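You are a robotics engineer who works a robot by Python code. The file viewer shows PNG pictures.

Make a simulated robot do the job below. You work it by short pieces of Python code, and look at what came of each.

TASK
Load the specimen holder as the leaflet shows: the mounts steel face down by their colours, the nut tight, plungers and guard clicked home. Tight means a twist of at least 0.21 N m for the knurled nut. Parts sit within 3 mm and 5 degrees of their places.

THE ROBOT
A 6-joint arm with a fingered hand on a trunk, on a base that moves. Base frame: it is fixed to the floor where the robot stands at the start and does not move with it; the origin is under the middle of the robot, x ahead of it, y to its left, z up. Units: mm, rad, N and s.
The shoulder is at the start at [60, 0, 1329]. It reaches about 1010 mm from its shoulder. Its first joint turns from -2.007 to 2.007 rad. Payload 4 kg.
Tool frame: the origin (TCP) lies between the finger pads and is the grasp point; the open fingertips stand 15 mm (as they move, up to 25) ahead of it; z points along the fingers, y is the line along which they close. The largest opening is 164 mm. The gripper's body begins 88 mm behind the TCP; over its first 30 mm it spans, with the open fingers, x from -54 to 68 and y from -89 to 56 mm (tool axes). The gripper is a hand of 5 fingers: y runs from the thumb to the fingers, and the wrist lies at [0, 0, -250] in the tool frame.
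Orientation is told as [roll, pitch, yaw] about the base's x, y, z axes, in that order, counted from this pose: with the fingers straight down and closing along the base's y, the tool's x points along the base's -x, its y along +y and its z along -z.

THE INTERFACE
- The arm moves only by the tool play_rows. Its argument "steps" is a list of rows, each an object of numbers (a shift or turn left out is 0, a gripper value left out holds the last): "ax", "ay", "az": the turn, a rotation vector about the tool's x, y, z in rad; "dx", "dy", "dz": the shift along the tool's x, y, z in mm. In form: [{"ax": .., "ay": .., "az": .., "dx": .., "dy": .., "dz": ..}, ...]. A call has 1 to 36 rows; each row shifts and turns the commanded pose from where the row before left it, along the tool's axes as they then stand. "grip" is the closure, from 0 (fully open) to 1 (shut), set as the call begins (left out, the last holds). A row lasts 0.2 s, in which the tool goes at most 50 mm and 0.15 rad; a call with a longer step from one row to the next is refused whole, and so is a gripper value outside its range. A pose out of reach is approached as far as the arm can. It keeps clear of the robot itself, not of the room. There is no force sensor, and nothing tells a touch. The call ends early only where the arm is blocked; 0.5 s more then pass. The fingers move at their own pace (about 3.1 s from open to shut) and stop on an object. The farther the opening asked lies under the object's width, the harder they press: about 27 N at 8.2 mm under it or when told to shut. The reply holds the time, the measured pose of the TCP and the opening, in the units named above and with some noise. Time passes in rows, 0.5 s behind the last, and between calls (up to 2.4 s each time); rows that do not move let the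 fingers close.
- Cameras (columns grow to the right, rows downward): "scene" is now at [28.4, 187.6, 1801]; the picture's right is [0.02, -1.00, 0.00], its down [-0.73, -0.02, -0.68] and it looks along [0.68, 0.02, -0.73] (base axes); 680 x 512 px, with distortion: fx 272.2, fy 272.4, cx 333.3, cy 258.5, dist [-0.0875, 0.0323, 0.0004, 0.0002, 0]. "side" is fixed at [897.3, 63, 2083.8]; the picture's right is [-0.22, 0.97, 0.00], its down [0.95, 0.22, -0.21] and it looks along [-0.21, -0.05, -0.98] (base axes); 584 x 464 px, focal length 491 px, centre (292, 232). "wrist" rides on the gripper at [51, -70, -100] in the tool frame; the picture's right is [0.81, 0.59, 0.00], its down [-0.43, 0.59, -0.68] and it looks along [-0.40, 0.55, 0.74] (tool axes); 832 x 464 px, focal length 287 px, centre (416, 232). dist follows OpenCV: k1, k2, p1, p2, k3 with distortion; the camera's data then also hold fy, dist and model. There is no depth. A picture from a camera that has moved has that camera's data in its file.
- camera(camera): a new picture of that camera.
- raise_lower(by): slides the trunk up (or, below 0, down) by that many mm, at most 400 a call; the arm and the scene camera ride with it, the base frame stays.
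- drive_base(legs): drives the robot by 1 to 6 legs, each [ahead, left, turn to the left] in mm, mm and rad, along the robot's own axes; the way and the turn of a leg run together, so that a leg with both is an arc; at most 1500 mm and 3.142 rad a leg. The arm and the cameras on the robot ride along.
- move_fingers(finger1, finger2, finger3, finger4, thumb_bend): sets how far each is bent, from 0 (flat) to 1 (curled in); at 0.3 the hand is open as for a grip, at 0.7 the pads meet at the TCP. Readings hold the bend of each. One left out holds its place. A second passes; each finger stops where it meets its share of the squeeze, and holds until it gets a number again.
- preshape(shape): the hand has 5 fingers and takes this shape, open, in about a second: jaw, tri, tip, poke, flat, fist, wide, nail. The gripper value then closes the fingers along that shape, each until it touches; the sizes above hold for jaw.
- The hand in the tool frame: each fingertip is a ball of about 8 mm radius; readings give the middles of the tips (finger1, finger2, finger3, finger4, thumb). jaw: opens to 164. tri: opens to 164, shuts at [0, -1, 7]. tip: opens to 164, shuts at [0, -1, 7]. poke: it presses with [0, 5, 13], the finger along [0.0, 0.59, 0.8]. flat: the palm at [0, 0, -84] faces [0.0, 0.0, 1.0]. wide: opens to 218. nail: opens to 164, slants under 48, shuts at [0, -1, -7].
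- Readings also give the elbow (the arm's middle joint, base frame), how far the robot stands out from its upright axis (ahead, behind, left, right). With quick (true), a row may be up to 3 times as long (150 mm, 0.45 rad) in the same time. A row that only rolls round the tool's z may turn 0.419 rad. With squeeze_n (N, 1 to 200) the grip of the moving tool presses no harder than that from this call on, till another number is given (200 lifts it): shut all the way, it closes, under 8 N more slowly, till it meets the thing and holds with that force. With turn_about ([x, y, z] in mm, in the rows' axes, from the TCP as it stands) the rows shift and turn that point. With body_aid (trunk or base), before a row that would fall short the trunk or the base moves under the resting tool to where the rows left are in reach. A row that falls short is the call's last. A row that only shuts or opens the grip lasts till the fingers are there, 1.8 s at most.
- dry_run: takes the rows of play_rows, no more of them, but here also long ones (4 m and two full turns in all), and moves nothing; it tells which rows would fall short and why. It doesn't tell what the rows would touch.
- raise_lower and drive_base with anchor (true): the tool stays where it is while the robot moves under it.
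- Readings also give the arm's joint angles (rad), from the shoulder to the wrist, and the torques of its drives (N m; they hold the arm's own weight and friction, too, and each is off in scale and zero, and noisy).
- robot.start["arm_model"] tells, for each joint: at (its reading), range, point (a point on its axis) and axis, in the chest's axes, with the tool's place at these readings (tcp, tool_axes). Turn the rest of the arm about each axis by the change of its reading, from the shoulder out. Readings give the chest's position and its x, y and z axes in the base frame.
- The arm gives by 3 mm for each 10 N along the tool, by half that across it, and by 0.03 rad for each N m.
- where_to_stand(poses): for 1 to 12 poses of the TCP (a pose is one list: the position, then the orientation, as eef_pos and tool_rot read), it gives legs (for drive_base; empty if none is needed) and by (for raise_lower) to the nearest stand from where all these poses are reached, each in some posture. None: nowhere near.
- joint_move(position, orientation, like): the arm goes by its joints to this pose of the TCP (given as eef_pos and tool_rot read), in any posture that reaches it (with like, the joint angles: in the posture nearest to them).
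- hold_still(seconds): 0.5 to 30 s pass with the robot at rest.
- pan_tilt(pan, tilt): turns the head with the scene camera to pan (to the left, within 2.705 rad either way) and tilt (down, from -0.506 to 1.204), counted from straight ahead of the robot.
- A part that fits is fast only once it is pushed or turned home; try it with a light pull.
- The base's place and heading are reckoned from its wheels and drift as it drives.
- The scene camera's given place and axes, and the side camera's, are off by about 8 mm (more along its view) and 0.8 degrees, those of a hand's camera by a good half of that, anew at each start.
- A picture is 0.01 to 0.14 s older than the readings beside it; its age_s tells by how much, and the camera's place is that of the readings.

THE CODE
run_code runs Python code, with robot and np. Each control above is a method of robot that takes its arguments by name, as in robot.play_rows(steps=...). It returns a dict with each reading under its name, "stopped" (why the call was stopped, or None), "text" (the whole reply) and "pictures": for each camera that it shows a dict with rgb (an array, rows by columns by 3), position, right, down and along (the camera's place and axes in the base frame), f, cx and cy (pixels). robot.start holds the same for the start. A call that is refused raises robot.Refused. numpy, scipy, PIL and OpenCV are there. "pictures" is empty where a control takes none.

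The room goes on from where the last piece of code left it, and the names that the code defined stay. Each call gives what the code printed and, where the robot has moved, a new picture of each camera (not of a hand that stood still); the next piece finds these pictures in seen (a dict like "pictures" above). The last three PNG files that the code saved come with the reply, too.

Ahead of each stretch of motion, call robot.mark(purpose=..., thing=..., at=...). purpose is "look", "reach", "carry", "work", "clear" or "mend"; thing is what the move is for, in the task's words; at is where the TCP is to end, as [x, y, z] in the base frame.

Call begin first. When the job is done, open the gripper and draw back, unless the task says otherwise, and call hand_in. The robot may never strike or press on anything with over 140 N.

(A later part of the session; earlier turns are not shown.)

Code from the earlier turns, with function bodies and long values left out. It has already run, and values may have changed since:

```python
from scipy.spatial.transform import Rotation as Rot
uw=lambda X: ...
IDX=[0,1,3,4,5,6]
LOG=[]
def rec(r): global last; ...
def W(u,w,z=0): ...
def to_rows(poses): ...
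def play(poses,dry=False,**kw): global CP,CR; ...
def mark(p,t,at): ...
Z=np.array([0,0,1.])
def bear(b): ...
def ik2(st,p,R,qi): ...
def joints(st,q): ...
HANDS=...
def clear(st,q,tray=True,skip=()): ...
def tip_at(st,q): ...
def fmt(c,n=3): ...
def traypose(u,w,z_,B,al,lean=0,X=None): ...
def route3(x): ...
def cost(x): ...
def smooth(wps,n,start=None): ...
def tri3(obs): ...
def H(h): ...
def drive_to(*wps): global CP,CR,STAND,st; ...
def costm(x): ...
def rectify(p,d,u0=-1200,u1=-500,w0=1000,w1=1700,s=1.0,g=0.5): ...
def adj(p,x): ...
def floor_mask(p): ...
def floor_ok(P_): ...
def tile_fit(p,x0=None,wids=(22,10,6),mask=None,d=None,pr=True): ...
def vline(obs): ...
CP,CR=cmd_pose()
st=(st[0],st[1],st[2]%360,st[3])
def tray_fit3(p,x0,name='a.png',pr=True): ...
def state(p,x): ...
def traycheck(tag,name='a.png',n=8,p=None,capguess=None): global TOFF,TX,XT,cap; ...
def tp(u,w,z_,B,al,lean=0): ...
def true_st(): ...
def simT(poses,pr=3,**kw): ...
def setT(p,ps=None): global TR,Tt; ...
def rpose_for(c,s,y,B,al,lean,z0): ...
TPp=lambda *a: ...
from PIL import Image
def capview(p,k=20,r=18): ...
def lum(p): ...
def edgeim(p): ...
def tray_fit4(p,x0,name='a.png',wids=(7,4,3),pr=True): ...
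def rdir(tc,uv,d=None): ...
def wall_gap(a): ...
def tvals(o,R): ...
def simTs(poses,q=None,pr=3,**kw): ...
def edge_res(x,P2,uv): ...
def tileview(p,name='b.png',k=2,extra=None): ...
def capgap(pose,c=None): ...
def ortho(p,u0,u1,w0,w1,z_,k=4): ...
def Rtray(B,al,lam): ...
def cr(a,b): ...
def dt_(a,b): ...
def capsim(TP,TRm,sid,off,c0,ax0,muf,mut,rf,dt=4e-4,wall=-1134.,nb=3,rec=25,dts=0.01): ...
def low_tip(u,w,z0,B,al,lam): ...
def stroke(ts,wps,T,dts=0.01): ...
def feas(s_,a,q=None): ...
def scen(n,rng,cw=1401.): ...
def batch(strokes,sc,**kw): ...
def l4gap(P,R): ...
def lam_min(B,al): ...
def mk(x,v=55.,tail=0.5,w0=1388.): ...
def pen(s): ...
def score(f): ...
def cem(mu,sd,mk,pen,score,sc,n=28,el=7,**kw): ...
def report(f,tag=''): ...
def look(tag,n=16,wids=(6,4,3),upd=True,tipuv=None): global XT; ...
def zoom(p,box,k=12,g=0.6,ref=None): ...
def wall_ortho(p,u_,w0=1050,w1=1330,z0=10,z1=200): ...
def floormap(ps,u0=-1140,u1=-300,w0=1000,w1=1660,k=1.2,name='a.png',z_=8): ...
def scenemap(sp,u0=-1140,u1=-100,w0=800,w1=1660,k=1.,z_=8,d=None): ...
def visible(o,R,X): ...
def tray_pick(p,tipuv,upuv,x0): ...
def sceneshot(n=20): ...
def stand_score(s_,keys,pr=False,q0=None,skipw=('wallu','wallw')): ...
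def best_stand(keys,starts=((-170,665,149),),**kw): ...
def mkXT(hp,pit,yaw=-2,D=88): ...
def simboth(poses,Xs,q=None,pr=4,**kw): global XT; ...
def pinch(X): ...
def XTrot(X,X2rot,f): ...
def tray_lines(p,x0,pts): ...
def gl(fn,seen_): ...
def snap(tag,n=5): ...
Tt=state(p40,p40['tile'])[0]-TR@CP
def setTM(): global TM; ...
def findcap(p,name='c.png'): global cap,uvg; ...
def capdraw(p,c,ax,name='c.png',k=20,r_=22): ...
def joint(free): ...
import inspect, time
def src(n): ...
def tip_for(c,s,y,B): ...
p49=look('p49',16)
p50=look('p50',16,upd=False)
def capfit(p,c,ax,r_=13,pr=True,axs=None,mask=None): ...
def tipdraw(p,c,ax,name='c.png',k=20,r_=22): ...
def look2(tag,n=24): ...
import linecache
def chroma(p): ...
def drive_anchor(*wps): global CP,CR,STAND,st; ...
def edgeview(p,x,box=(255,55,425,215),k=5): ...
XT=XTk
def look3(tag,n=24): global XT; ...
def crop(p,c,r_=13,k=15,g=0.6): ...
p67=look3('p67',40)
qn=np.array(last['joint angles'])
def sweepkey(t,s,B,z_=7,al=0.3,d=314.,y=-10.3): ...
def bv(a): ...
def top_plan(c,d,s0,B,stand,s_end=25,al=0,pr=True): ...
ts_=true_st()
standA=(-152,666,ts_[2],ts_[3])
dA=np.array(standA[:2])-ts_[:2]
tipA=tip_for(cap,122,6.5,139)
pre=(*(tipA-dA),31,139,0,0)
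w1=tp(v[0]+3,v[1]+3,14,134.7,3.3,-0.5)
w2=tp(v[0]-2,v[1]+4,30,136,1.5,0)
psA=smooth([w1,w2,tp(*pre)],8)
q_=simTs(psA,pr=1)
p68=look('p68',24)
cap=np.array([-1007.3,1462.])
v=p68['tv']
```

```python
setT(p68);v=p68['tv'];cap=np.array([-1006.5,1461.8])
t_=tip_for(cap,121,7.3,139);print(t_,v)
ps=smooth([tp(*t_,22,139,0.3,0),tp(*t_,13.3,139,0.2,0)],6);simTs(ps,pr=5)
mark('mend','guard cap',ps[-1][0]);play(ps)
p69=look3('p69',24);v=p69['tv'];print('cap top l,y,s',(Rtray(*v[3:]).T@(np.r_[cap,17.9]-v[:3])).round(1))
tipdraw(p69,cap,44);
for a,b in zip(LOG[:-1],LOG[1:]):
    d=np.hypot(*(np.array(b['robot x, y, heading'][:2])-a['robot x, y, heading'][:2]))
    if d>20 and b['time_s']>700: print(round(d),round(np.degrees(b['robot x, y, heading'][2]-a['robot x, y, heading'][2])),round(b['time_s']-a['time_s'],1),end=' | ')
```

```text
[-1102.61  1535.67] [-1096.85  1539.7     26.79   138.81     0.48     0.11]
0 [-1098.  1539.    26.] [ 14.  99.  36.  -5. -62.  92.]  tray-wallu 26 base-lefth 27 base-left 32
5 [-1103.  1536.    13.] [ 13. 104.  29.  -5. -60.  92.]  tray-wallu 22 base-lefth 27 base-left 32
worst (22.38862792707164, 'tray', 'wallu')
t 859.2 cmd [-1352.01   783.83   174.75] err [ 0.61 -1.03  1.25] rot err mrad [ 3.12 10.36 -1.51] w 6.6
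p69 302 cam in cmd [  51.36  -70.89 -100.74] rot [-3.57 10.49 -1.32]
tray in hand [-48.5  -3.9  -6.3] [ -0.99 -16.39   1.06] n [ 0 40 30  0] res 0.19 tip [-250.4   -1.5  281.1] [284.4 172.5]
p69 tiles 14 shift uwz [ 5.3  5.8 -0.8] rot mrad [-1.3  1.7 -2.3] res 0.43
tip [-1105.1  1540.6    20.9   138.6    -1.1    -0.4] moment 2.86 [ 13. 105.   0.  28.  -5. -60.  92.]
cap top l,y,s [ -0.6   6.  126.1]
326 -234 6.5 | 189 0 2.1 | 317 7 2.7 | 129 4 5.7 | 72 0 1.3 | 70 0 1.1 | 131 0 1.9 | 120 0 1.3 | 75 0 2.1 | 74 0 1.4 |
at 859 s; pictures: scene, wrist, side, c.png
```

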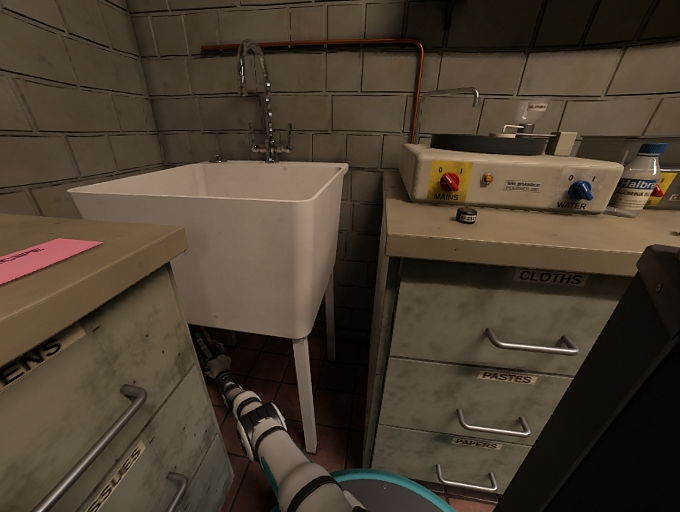

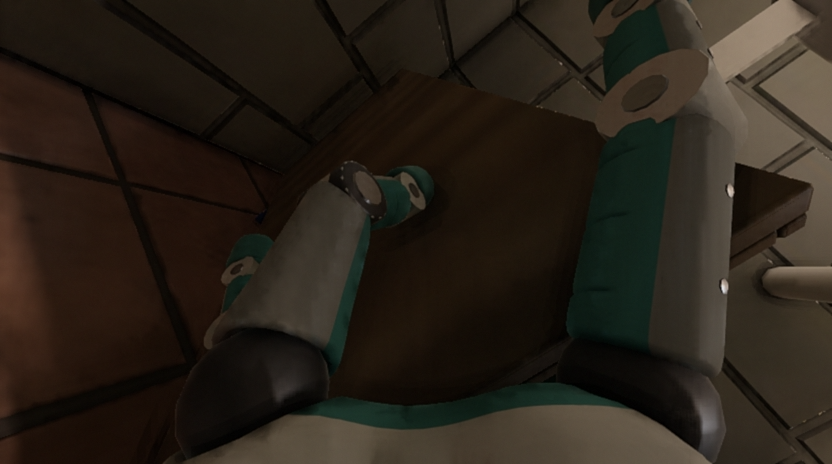

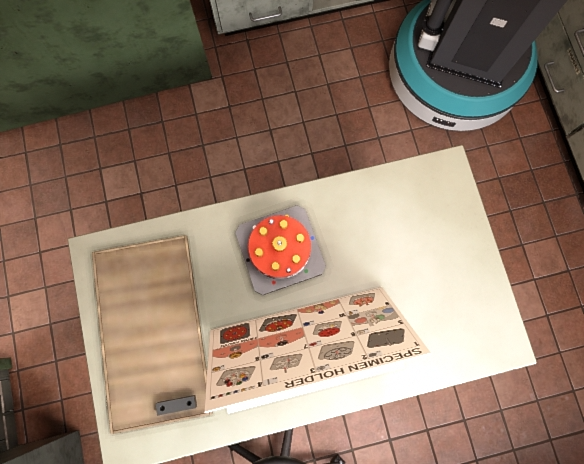

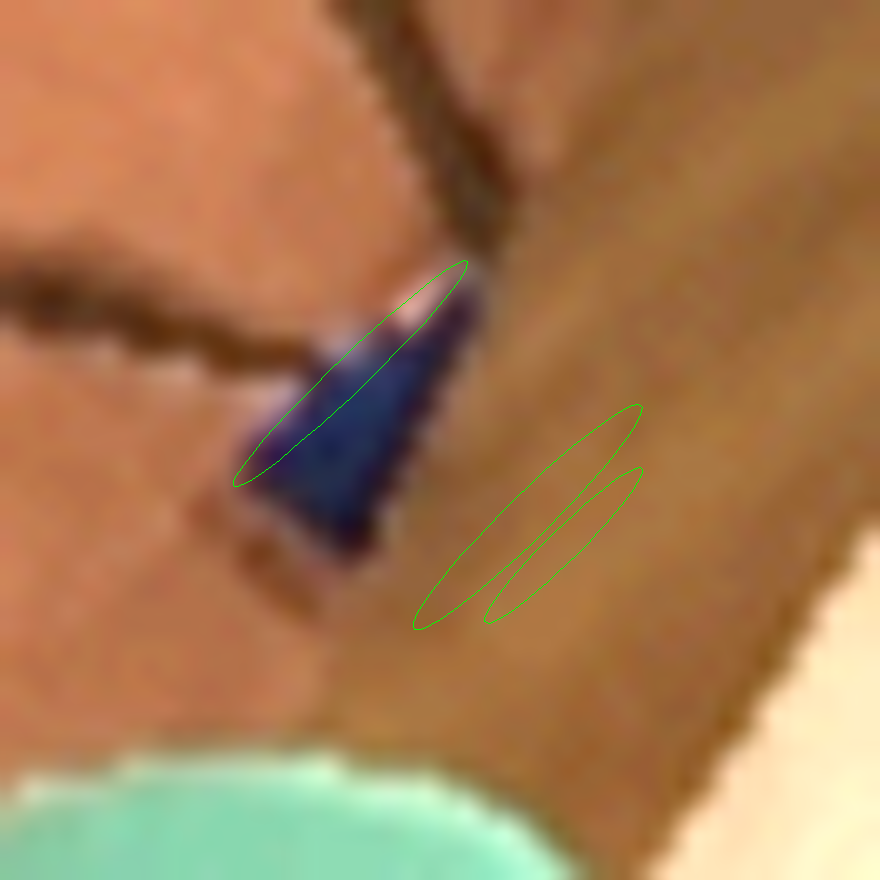

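```python
dT=140*bv(316.6);mark('mend','guard cap',CP+W(*dT,0))
r=drive_to((st[0]+dT[0],st[1]+dT[1],st[2]))
p70=look3('p70',30);v=p70['tv'];findcap(p70,'b.png')
cg=np.array([-1006.5,1461.8])+70*bv(314.5);print(cg,'cap top l,y,s',(Rtray(*v[3:]).T@(np.r_[cg,17.9]-v[:3])).round(1))
tipdraw(p70,cg,44);
```

```text
stand [-51.7 573.6 148.7 471.7] t 861.1
p70 303 cam in cmd [  52.84  -69.55 -100.49] rot [ 0.21 -4.54 -0.06]
tray in hand [-48.5  -3.9  -6.3] [ -1.15 -16.11   0.74] n [ 0 42 29  0] res 0.26 tip [-249.     0.2  282. ] [286.1 172.5]
p70 tiles 18 shift uwz [ 4.4  4.9 -0.4] rot mrad [-2.4  1.8 -4.4] res 0.32
tip [-1001.9  1451.3    19.    138.4    -0.7    -0.7] moment 2.7 [ 13. 103.   0.  30.  -6. -61.  92.]
blue 0.7 (np.int64(275), np.int64(190))
[-957.44 1411.87] cap top l,y,s [-0.3  0.1 59.4]
at 861 s; pictures: scene, wrist, side, c.png
```

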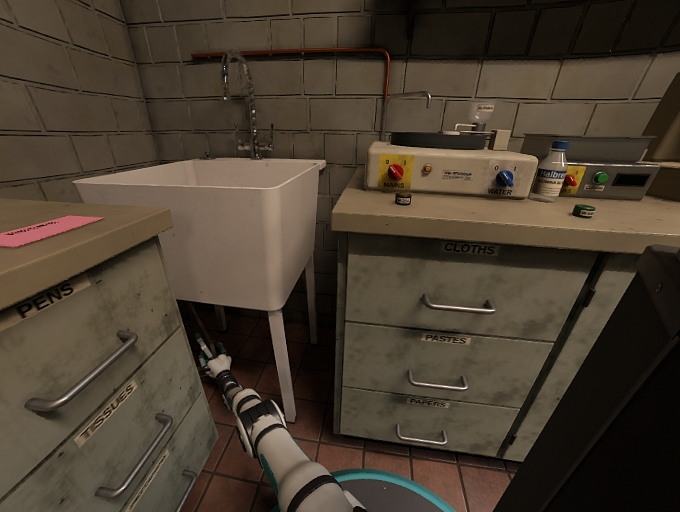

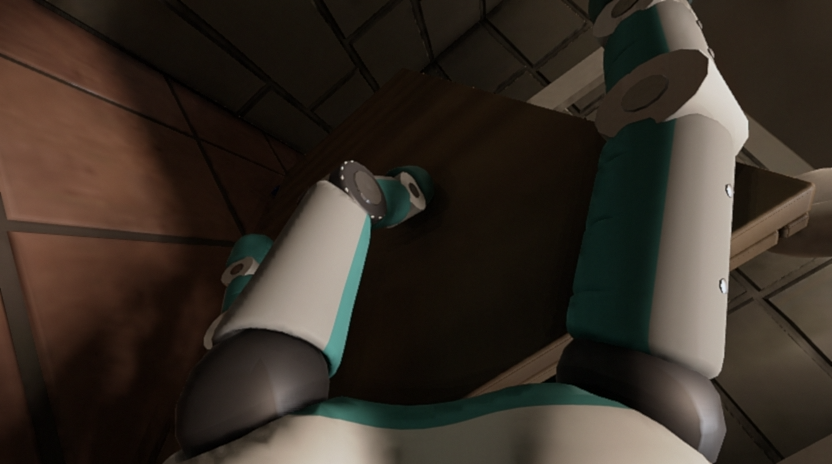

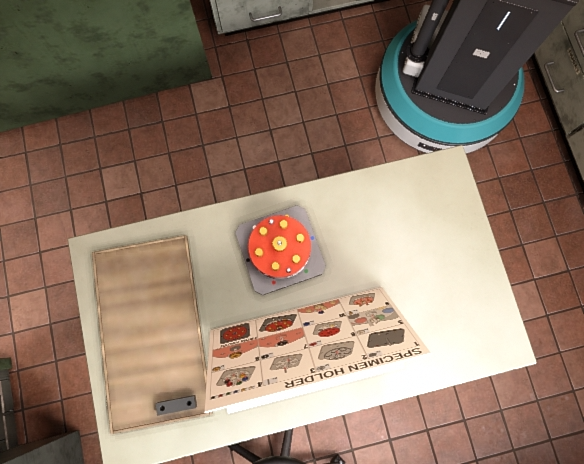

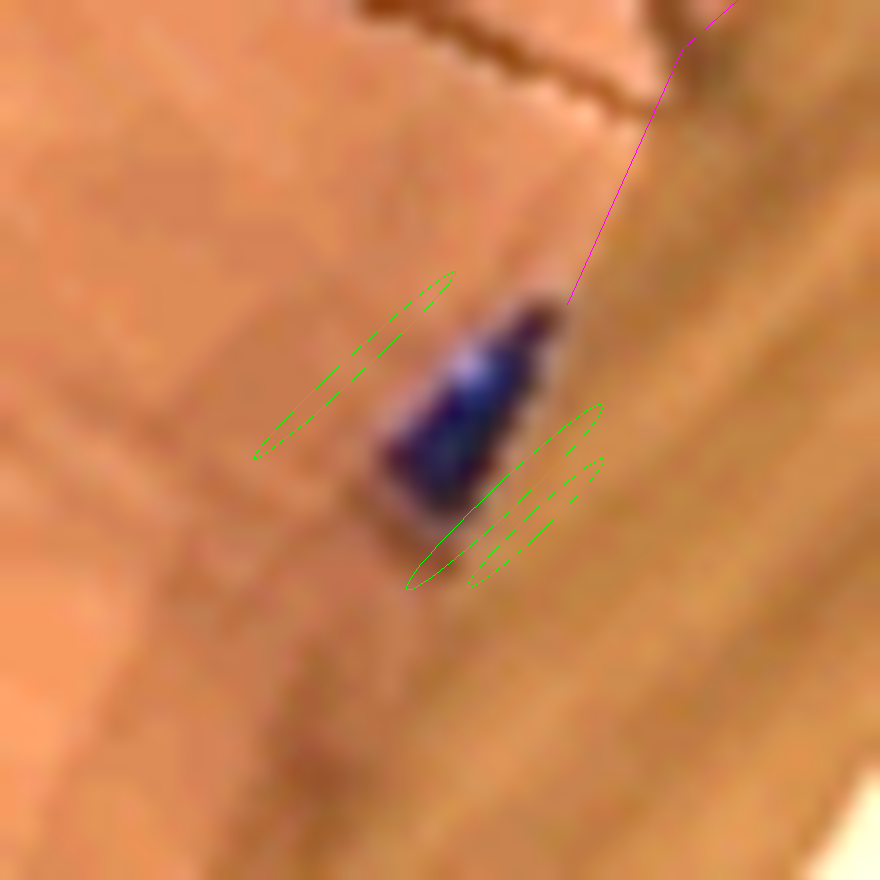

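```python
ims=[capdraw(p70,c,ax,None,k=16,r_=14) for c,ax in (((-954,1417),45),((-954,1417),50),((-955,1419),50),((-953,1418),55))]
Image.fromarray(np.hstack(ims)).save('c.png')
setT(p68);ts_=true_st();cur=tvals(TR@CP+Tt,TR@CR);print(cur,np.round(ts_,1))
def lagsim(stand,q_,keys,taus=(0.08,0.08)):
    Q=[];ks=[np.array(keys[0],float)]
    for a,b in zip(keys[:-1],keys[1:]): ks+=[(np.array(a)+b)/2,np.array(b,float)]
    for k in ks: q_,e=ik2(stand,*traypose(*k),q_);Q.append(q_)
    Q=np.array(Q);t=np.arange(0,0.1*len(Q)+0.5,0.005);X=np.array([np.interp(t,0.1*np.arange(len(Q)),Q[:,j]) for j in range(7)]).T
    for tau in taus:
        Y=X.copy()
        for i in range(1,len(t)): Y[i]=Y[i-1]+(X[i]-Y[i-1])*0.005/tau
        X=Y
    T=np.array([tip_at(stand,x) for x in X[::10]]);d=np.linalg.norm(T[:,:2]-T[0,:2],axis=1)
    print(' '.join('%.0f/%.0f/%.1f'%a for a in zip(d,np.gradient(d,0.05),T[:,2]-T[0,2])));print(np.degrees(Q[-1][IDX]).round(0))
q_=np.array(last['joint angles']);d_=bv(319.5)
for prof in ([(30,0),(95,14),(106,32)],[(30,0),(95,8),(106,32)]):
    keys=[cur]+[cur+np.r_[d_*a,z_,0,0,0] for a,z_ in prof];lagsim(ts_,q_,keys)
simTs([tp(*k) for k in keys],pr=1)
c2=np.array([-1003.82,1618.71,14.8,122.77,-1.18,0.51]);XTk=XT.copy();XT=p49['XT']
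lagsim((-149,671,148.8,471.9),np.array(p50['read']['joint angles']),[c2,c2+[10,-32,0,2.0,0,0],c2+[22,-76,14,5.0,0,0],c2+[26,-94,33,7,0.5,0]]);XT=XTk
```

```text
[-1000.97  1450.61    20.43   138.46    -0.85    -0.76] [-45.9 576.8 148.5 471.7]
0/8/0.0 0/22/-0.0 2/52/-0.2 6/81/-0.4 10/108/-0.6 16/145/-0.7 25/190/-0.1 35/231/1.1 48/254/2.7 61/243/4.7 72/201/7.2 81/156/10.2 88/118/13.2 93/87/16.1 96/59/18.4 99/39/20.0 100/24/21.1 101/15/21.7 102/9/22.1 102/5/22.4 102/3/22.5 102/2/22.6 102/1/22.6 102/1/22.7 102/0/22.7
[ 14.  80.  76.  -6. -81.  91.]
0/8/0.0 0/22/-0.0 2/52/-0.2 6/81/-0.4 10/109/-0.6 16/145/-0.8 25/191/-0.6 36/232/-0.1 48/255/0.4 61/242/1.5 72/199/3.5 81/154/6.5 88/117/10.2 93/86/13.9 96/60/16.9 99/39/19.1 100/25/20.5 101/15/21.4 102/9/21.9 102/5/22.2 102/3/22.4 102/2/22.5 102/1/22.6 102/1/22.6 102/0/22.7
[ 14.  80.  76.  -6. -81.  91.]
0 [-1001.  1451.    20.] [ 13. 104.  29.  -5. -60.  92.]  fore-rear 49 wrist-floor 51 fore-floor 67
1 [-978. 1431.   20.] [ 14.  96.  47.  -5. -69.  92.]  wrist-floor 51 fore-rear 52 fore-floor 67
2 [-930. 1390.   25.] [ 14.  85.  69.  -5. -81.  91.] UNREACH 4.4 wrist-rear 47 fore-rear 60 wrist-floor 61
3 [-923. 1384.   43.] [ 14.  80.  76.  -6. -81.  91.] UNREACH 12.0 wrist-rear 47 hand-rear 60 fore-rear 61
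worst (47.38128226036976, 'wrist', 'rear')
0/10/0.0 0/26/-0.0 3/60/-0.1 6/92/-0.2 12/119/-0.3 18/143/-0.2 26/167/0.6 35/188/2.3 45/199/4.6 55/193/7.5 64/171/11.0 72/149/15.1 79/128/19.4 85/103/23.6 89/75/26.9 92/51/29.2 94/33/30.7 96/20/31.6 96/12/32.2 97/7/32.5 97/4/32.7 97/2/32.8 97/1/32.9 97/1/32.9 97/1/33.0
[ 12.  78.  78.   6. -77.  87.]
at 861 s; pictures: c.png
```

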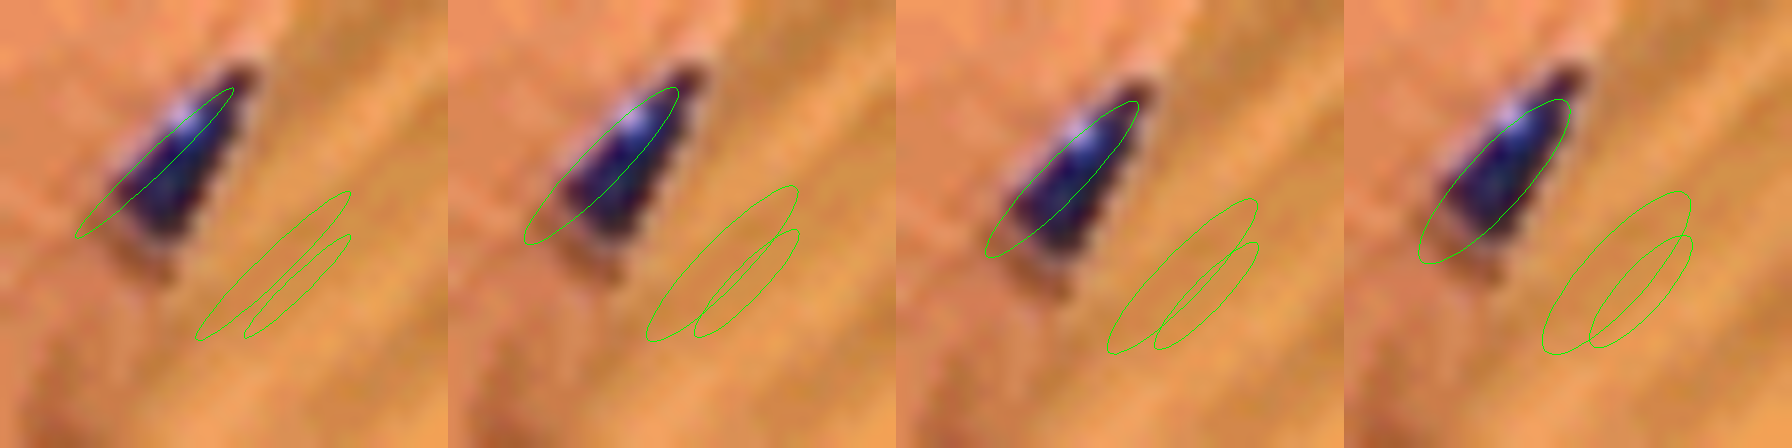

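```python
keys=[cur]+[cur+np.r_[d_*a,z_,b_,al,0] for a,z_,b_,al in ((30,0,0,0),(92,12,0.5,2.8),(103,30,1,5))];lagsim(ts_,q_,keys)
ps=[tp(*k) for k in keys[1:]];simTs(ps,pr=1)
print([np.linalg.norm([r['dx'],r['dy'],r['dz']]).round() for r in to_rows(ps)])
mark('mend','guard cap',ps[-1][0]);play(ps,quick=True)
p71=look('p71',24);findcap(p71,'c.png');tileview(p71)
```

```text
0/8/0.0 0/22/-0.0 2/52/-0.2 6/81/-0.4 10/107/-0.6 16/140/-0.7 24/181/-0.3 34/221/0.8 46/247/2.6 59/240/5.2 70/203/8.6 79/162/12.5 86/126/16.8 92/95/20.9 96/67/24.1 99/44/26.3 100/28/27.7 101/17/28.7 102/10/29.2 102/6/29.5 103/4/29.7 103/2/29.8 103/1/29.9 103/1/30.0 103/0/30.0
[ 15.  74.  79.  -8. -76.  92.]
0 [-978. 1431.   20.] [ 14.  96.  47.  -5. -69.  92.]  wrist-floor 51 fore-rear 52 fore-floor 67
1 [-931. 1391.   32.] [ 15.  81.  73.  -7. -78.  91.]  wrist-rear 52 fore-rear 63 hand-rear 68
2 [-923. 1384.   50.] [ 15.  74.  79.  -8. -76.  92.]  wrist-rear 57 wrist-l1 68 fore-rear 69
worst (51.635955729756176, 'wrist', 'floor')
[np.float64(30.0), np.float64(61.0), np.float64(31.0)]
t 862.6 cmd [-1134.59   734.31   234.36] err [ 1.19 -1.41 -0.26] rot err mrad [ -3.27 -19.02  -1.62] w 6.5
p71 304 cam in cmd [  53.09  -71.96 -101.4 ] rot [-3.2  -5.37  0.87]
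tray in hand [-48.9  -4.   -6. ] [ -0.77 -17.07   1.25] n [ 9 44 30 36] res 0.47 tip [-254.1   -3.4  279. ] [281.4 173.6]
p71 tiles 34 shift uwz [ 3.6  5.7 -1.4] rot mrad [-2.4  2.  -5.5] res 0.22
tip [-924.6 1379.7   41.9  139.6    5.3   -0.2] lowest 41.9 moment 3.97 [ 15.  74.   0.  80.  -8. -75.  92.] [  0.8 -33.3   1.1 -12.1   0.2  -3.9   0. ]
blue 13.8 (np.int64(267), np.int64(195))
cap [-902.  1370.9] [267.1 196.8] l,y,s [-34.8   7.9  19.7]
at 863 s; pictures: scene, wrist, side, a.png, c.png, b.png
```

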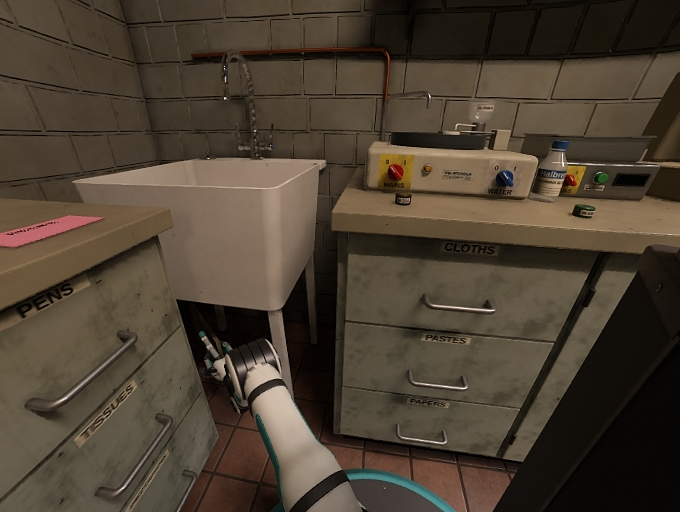

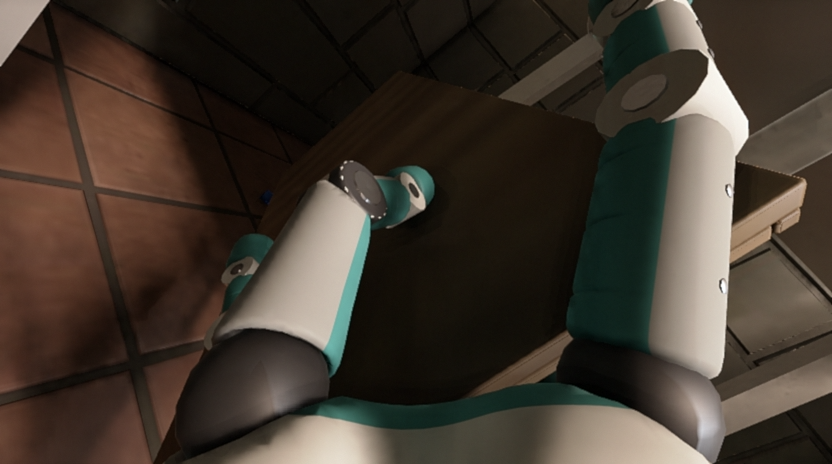

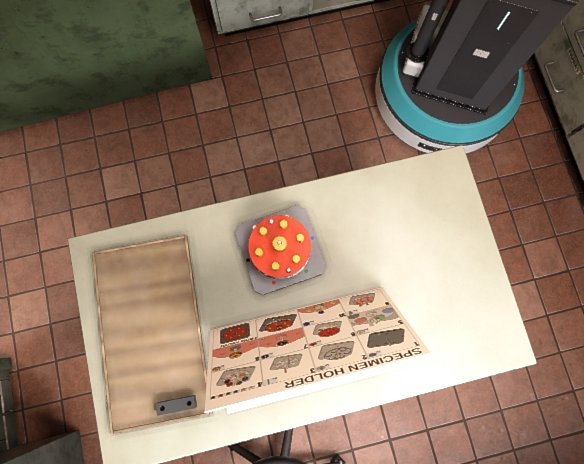

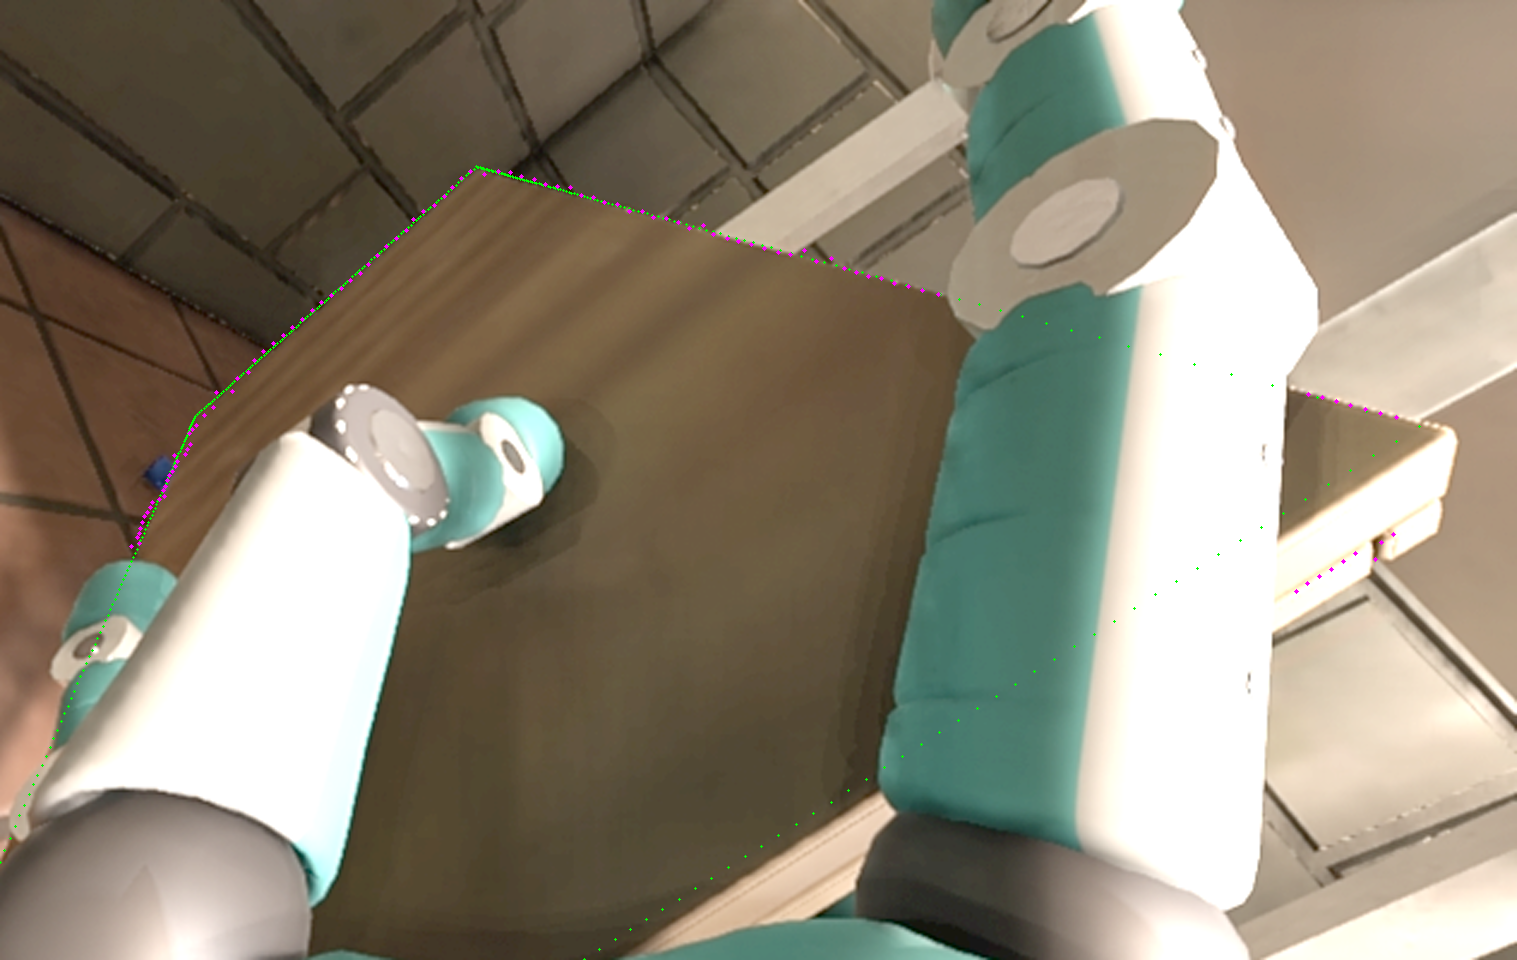

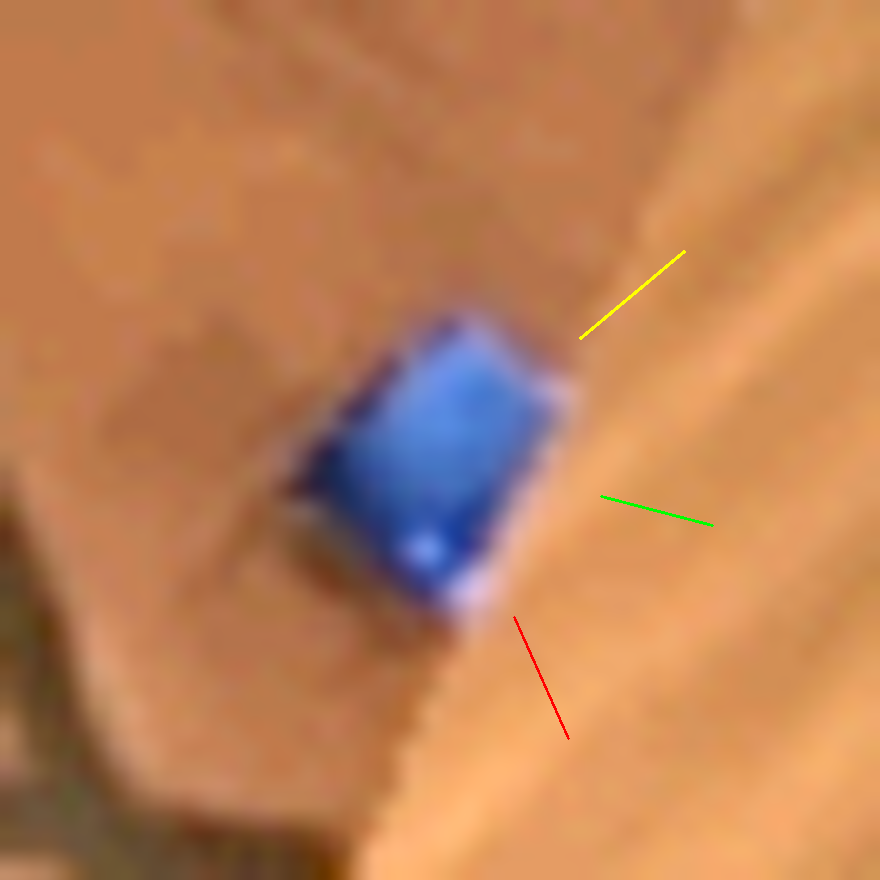

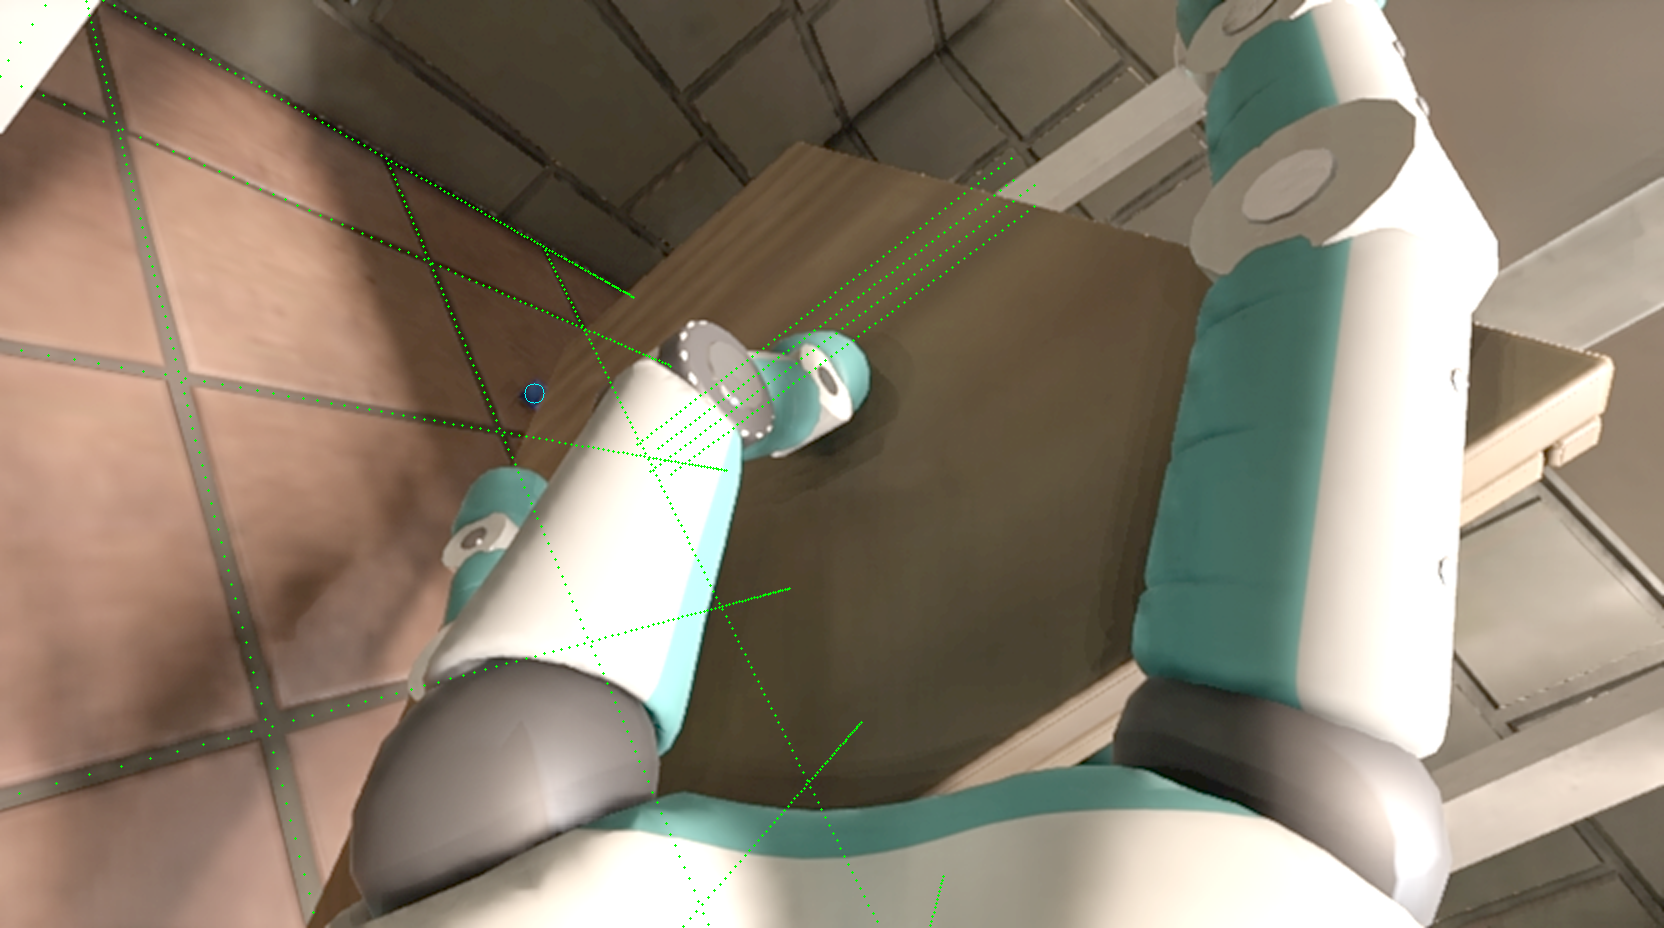

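```python
p72=look('p72',30);findcap(p72,'b.png')
ims=[capdraw(p72,c,ax,None,k=16,r_=14) for c,ax in (((-900,1372),45),((-900,1372),50),((-899,1372),50),((-900,1373.5),55))]
Image.fromarray(np.hstack(ims)).save('c.png')
setT(p72);qn=np.array(last['joint angles']);ts_=true_st();print(np.round(ts_,1))
for stand in ((-150,665,148.5,471.5),(-130,650,148.5,471.5)):
    print(stand)
    for B in (139,141,143):
        for s0 in (240,265):
            top_plan((-900,1372),319,s0,B,stand)
```

```text
p72 305 cam in cmd [  53.09  -72.   -101.41] rot [-3.19 -5.1   1.01]
tray in hand [-48.7  -3.8  -5.8] [ -0.74 -17.14   1.42] n [ 7 41 29 34] res 0.53 tip [-254.2   -3.9  278.9] [281.  173.4]
p72 tiles 34 shift uwz [ 3.5  5.8 -1.5] rot mrad [-2.4  1.8 -5.7] res 0.24
tip [-925.  1379.4   41.7  139.6    5.4    0. ] lowest 41.7 moment 3.97 [ 15.  74.   0.  80.  -8. -75.  92.] [  0.8 -33.3   1.1 -12.1   0.2  -3.9   0. ]
blue 13.6 (np.int64(267), np.int64(195))
cap [-901.8 1370.8] [267.  196.9] l,y,s [-34.7   8.5  20. ]
[-52.4 573.1 148.2 471.7]
(-150, 665, 148.5, 471.5)
s0 240 B 139 tip [-1085.  1525.] e0 [ 14.  97.  43.  -6. -68.  92.] T [ 325. -282.] [(36, 'fore0', 'rear'), (14, 'hand', 'rear'), (36, 'hand', 'rear')]
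s0 265 B 139 tip [-1104.  1541.] e0 [ 14. 105.  27.  -6. -59.  93.] T [ 362. -315.] [(22, 'tray', 'wallu'), (22, 'tray', 'wallu'), (46, 'hand', 'rear')]
s0 240 B 141 tip [-1091.  1518.] e0 [ 15.  98.  42.  -9. -67.  94.] T [ 329. -276.] [(35, 'tray', 'wallu'), (27, 'hand', 'rear'), (49, 'hand', 'rear')]
s0 265 B 141 tip [-1110.  1534.] e0 [ 15. 106.  25.  -9. -59.  96.] T [ 368. -308.] [(16, 'tray', 'wallu'), (16, 'tray', 'wallu'), (51, 'wrist', 'floor')]
s0 240 B 143 tip [-1096.  1511.] e0 [ 16.  98.  41. -12. -67.  97.] T [ 334. -270.] [(30, 'tray', 'wallu'), (30, 'tray', 'wallu'), (43, 'hand', 'l1')]
s0 265 B 143 tip [-1116.  1526.] e0 [ 16. 107.  23. -13. -58.  99.] T [ 372. -302.] [(10, 'tray', 'wallu'), (10, 'tray', 'wallu'), (45, 'hand', 'l1')]
(-130, 650, 148.5, 471.5)
s0 240 B 139 tip [-1085.  1525.] e0 [ 14. 105.  27.  -6. -59.  93.] T [ 325. -282.] [(38, 'fore0', 'rear'), (14, 'hand', 'rear'), (36, 'hand', 'rear')]
s0 265 B 139 tip [-1104.  1541.] e13 [ 14. 112.  12.  -6. -50.  94.] T [ 362. -315.] [(28, 'tray', 'wallu'), (22, 'hand', 'rear'), (52, 'hand', 'rear')]
s0 240 B 141 tip [-1091.  1518.] e0 [ 15. 106.  26.  -9. -59.  96.] T [ 329. -276.] [(35, 'tray', 'wallu'), (27, 'hand', 'rear'), (49, 'hand', 'rear')]
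s0 265 B 141 tip [-1110.  1534.] e14 [ 15. 112.  12. -10. -50.  97.] T [ 368. -308.] [(23, 'tray', 'wallu'), (23, 'tray', 'wallu'), (58, 'hand', 'l1')]
s0 240 B 143 tip [-1096.  1511.] e0 [ 16. 107.  23. -13. -58.  99.] T [ 334. -270.] [(30, 'tray', 'wallu'), (30, 'tray', 'wallu'), (43, 'hand', 'l1')]
s0 265 B 143 tip [-1116.  1526.] e15 [ 15. 112.  12. -13. -50. 100.] T [ 372. -302.] [(18, 'tray', 'wallu'), (18, 'tray', 'wallu'), (46, 'hand', 'l1')]
at 863 s; pictures: a.png, b.png, c.png
```

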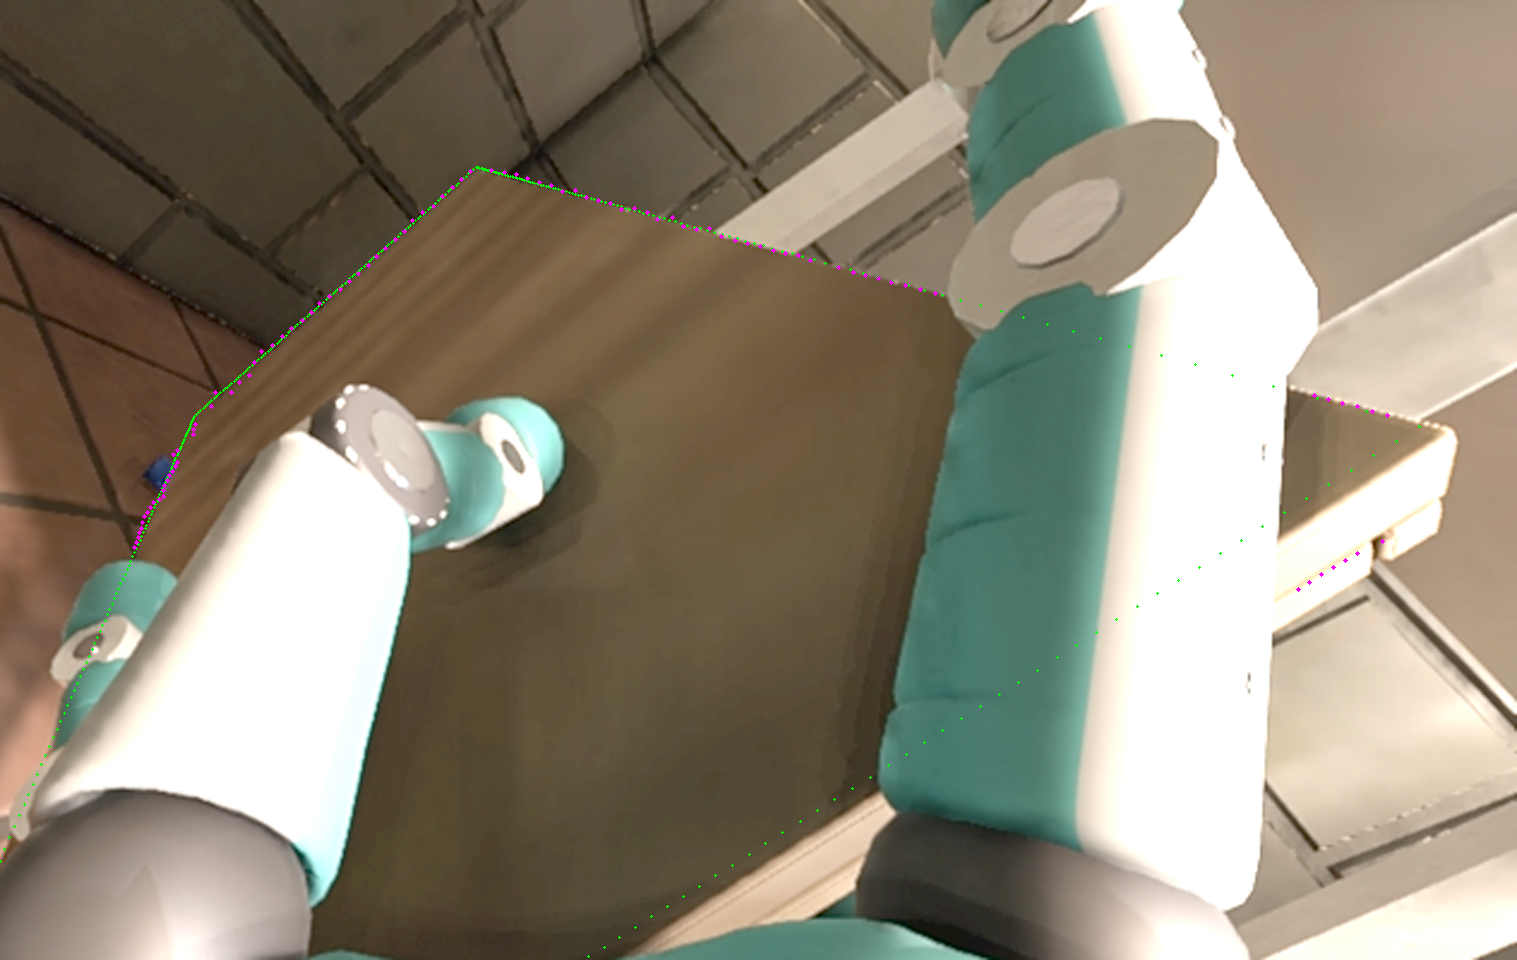

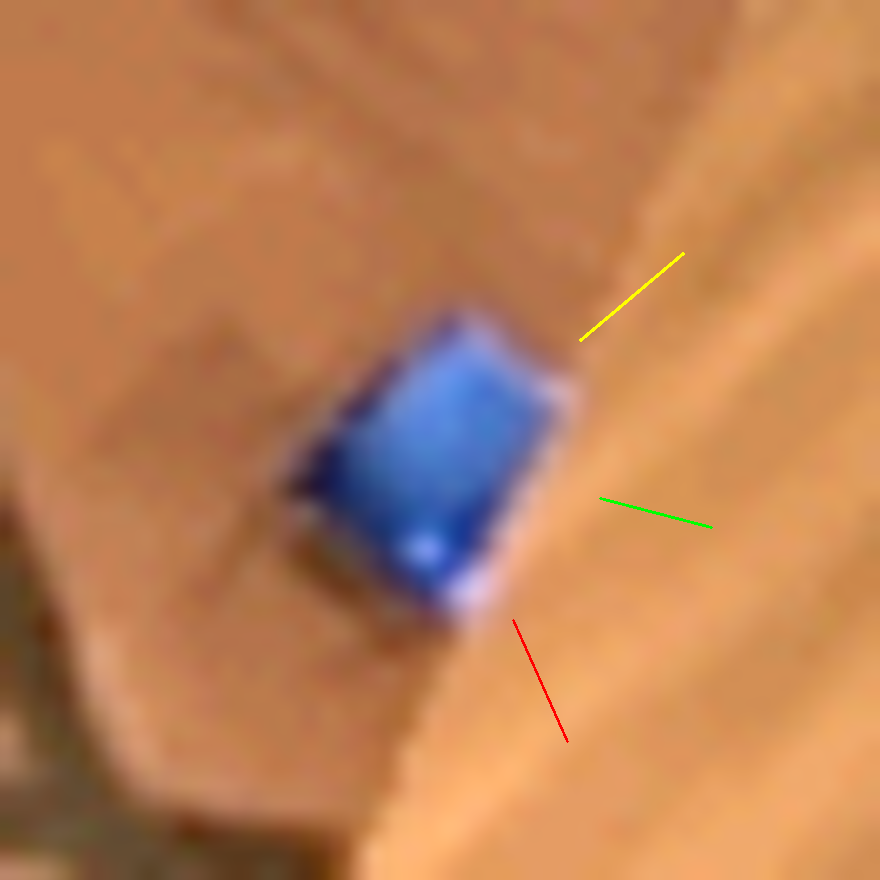

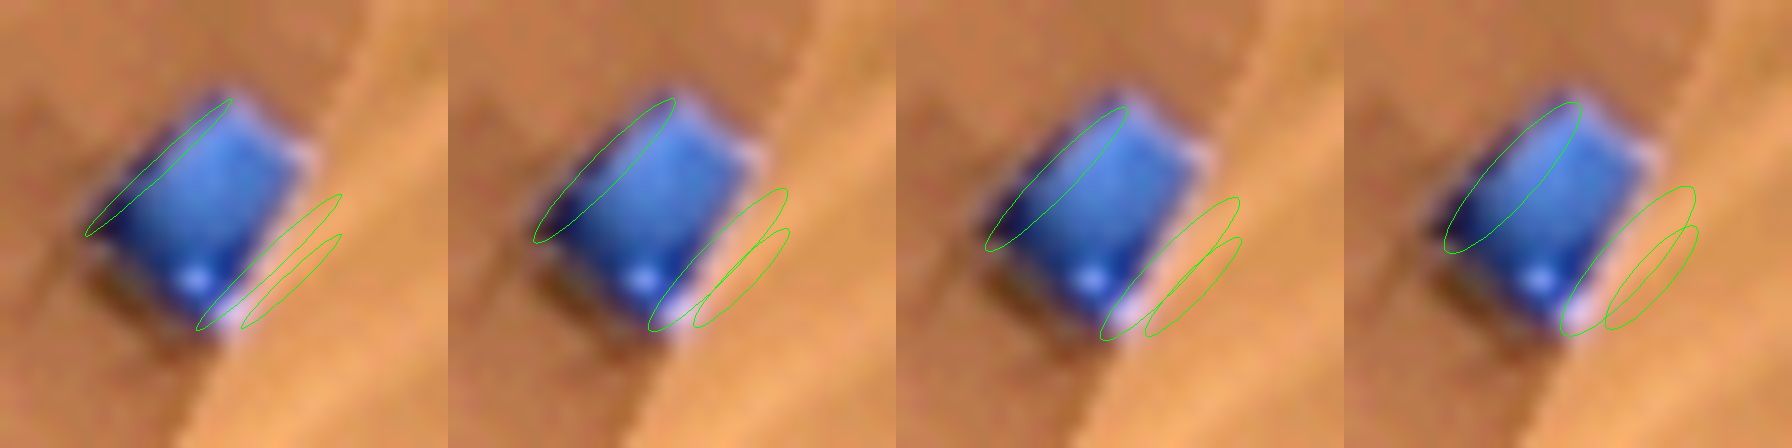

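```python
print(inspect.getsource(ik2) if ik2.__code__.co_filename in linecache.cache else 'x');print(HANDS);print(IDX)
def Rdown(close,tilt,tdir):
    "tool y along bearing close; fingers down, then leaned so that they point toward bearing tdir"
    y=bear(close);z_=-Z;R=np.c_[np.cross(y,z_),y,z_];return Rot.from_rotvec(np.cross(-Z,bear(tdir))*np.radians(tilt)).as_matrix()@R
J_=joints((-150,665,148.5,471.5),qn)[0];print([uw(j).round(0) for j in J_])
for t in (200,260,320,380,440):
    c=np.array([-900.4,1372])+t*bv(319);best=[]
    for close in (139,319):
        R_=Rdown(close,20,229);P_=W(*c,15);b=(-1e9,)
        for s_ in [(-150+a,665-b_,148.5,471.5) for a in (0,40,80,120,160) for b_ in (0,40,80,120)]:
            for j7 in (-1.5,1.5):
                q_,e=ik2(s_,P_,R_,np.array([0.3,1.4,0,0.9,0,0.6,j7]));cl=[x for x in clear(s_,q_,tray=False) if not(x[1]=='hand' and x[2]=='floor') and x[1]!='base']
                sc=min(cl[0][0],80-30*e,(np.degrees(q_[3])-10)*3)
                if sc>b[0]: b=(round(sc),s_[:2],np.degrees(q_[IDX]).round(0),fmt(cl,2))
        print(t,c.round(0),close,b)
```

```text
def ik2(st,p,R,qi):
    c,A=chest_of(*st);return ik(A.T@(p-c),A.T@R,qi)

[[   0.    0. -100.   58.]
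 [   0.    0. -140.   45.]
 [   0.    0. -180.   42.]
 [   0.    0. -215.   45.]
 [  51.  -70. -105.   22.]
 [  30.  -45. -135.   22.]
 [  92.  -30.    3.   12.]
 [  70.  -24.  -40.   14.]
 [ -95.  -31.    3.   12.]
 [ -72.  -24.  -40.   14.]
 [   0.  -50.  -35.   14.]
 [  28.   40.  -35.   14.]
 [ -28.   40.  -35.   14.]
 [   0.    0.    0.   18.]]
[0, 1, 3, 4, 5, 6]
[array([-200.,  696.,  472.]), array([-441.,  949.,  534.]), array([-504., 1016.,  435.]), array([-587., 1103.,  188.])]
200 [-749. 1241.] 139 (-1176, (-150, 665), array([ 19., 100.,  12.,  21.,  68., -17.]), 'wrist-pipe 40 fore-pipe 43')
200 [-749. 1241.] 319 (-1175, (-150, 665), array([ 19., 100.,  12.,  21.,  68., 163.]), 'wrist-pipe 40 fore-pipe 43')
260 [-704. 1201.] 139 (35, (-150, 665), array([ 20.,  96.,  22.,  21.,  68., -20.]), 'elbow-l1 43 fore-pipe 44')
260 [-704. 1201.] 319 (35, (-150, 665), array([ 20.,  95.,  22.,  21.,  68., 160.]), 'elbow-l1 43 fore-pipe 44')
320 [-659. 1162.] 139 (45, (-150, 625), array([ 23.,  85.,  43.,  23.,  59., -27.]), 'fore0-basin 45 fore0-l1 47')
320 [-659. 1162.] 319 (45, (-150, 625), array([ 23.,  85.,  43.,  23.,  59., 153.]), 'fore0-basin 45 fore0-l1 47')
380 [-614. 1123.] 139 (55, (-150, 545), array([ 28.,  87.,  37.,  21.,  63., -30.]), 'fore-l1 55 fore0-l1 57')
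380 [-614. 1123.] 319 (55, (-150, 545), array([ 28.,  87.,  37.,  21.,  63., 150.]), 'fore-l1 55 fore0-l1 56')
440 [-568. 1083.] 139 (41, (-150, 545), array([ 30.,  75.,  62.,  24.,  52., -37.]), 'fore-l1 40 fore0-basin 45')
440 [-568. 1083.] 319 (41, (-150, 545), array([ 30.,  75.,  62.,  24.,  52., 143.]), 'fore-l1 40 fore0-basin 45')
at 863 s; pictures: none, as the robot has not moved
```

```python
cap=np.array([-900.4,1372.]);CAP0=cap.copy();setT(p72,[p70,p71,p72]);ts_=true_st();standB=(-152,665);dA=np.array(standB)-ts_[:2]
tipB=tip_for(cap,260,7.3,140.5);print(tipB,dA)
psA=smooth([tp(*(tipB-dA),34,140.5,0.2,0)],7);q_=simTs(psA,pr=2)
for f in (0.25,0.5,0.75,1):
    s_=(ts_[0]+f*dA[0],ts_[1]+f*dA[1],ts_[2],ts_[3]);print(tip_at(s_,q_).round(0),fmt(clear(s_,q_),4))
mark('mend','guard cap',psA[-1][0]+W(*dA,0));play(psA)
p73=look('p73',20);findcap(p73,'b.png');cap=CAP0.copy();tipdraw(p73,cap,49);
```

```text
[-1105.67  1531.75] [-100.67   90.83]
0 [-929. 1382.   41.] [ 15.  75.  78.  -8. -76.  92.]  wrist-rear 54 fore-rear 65 hand-rear 70
2 [-956. 1404.   39.] [ 15.  82.  67.  -8. -73.  93.]  fore-rear 61 wrist-rear 63 fore-l1 82
4 [-990. 1429.   35.] [ 15.  91.  50.  -8. -67.  94.]  fore-rear 57 fore0-rear 77 wrist-floor 82
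6 [-1005.  1441.    34.] [ 15.  98.  38.  -8. -63.  94.]  fore-rear 56 wrist-floor 71 fore0-rear 77
worst (54.71407830168356, 'wrist', 'rear')
[-1030.  1464.    34.] fore-rear 52 fore0-rear 56 wrist-floor 71 base-lefth 76
[-1055.  1486.    34.] fore0-rear 44 fore-rear 48 base-lefth 60 tray-wallu 69
[-1080.  1509.    34.] fore0-rear 41 tray-wallu 44 base-lefth 46 fore-rear 47
[-1106.  1532.    34.] tray-wallu 19 base-lefth 35 base-left 37 elbow-rear 37
t 865.0 cmd [-1217.54   753.64   197.14] err [-0.86  0.76 -2.64] rot err mrad [-0.34 -2.33 -2.26] w 6.1
p73 306 cam in cmd [ 50.89 -70.39 -99.63] rot [-0.35 -6.55 -1.91]
tray in hand [-49.3  -3.7  -6.4] [ -1.11 -17.42   1.  ] n [ 7 42 29 33] res 0.12 tip [-256.2   -0.7  277.3] [281.6 176.1]
p73 tiles 18 shift uwz [ 4.3  5.4 -1.1] rot mrad [-2.6  1.6 -4.3] res 0.36
tip [-1003.   1444.2    30.3   140.2     0.6    -0.5] lowest 30.3 moment 4.1 [ 14.  98.   0.  37.  -8. -63.  94.] [  1.2 -37.    0.7 -15.    0.4  -3.9  -0. ]
blue 5.0 (np.int64(255), np.int64(227))
cap [-891.2 1363.3] [255.9 236. ] l,y,s [-22.8   9.2 137.4]
at 865 s; pictures: scene, wrist, side, a.png, b.png, c.png
```

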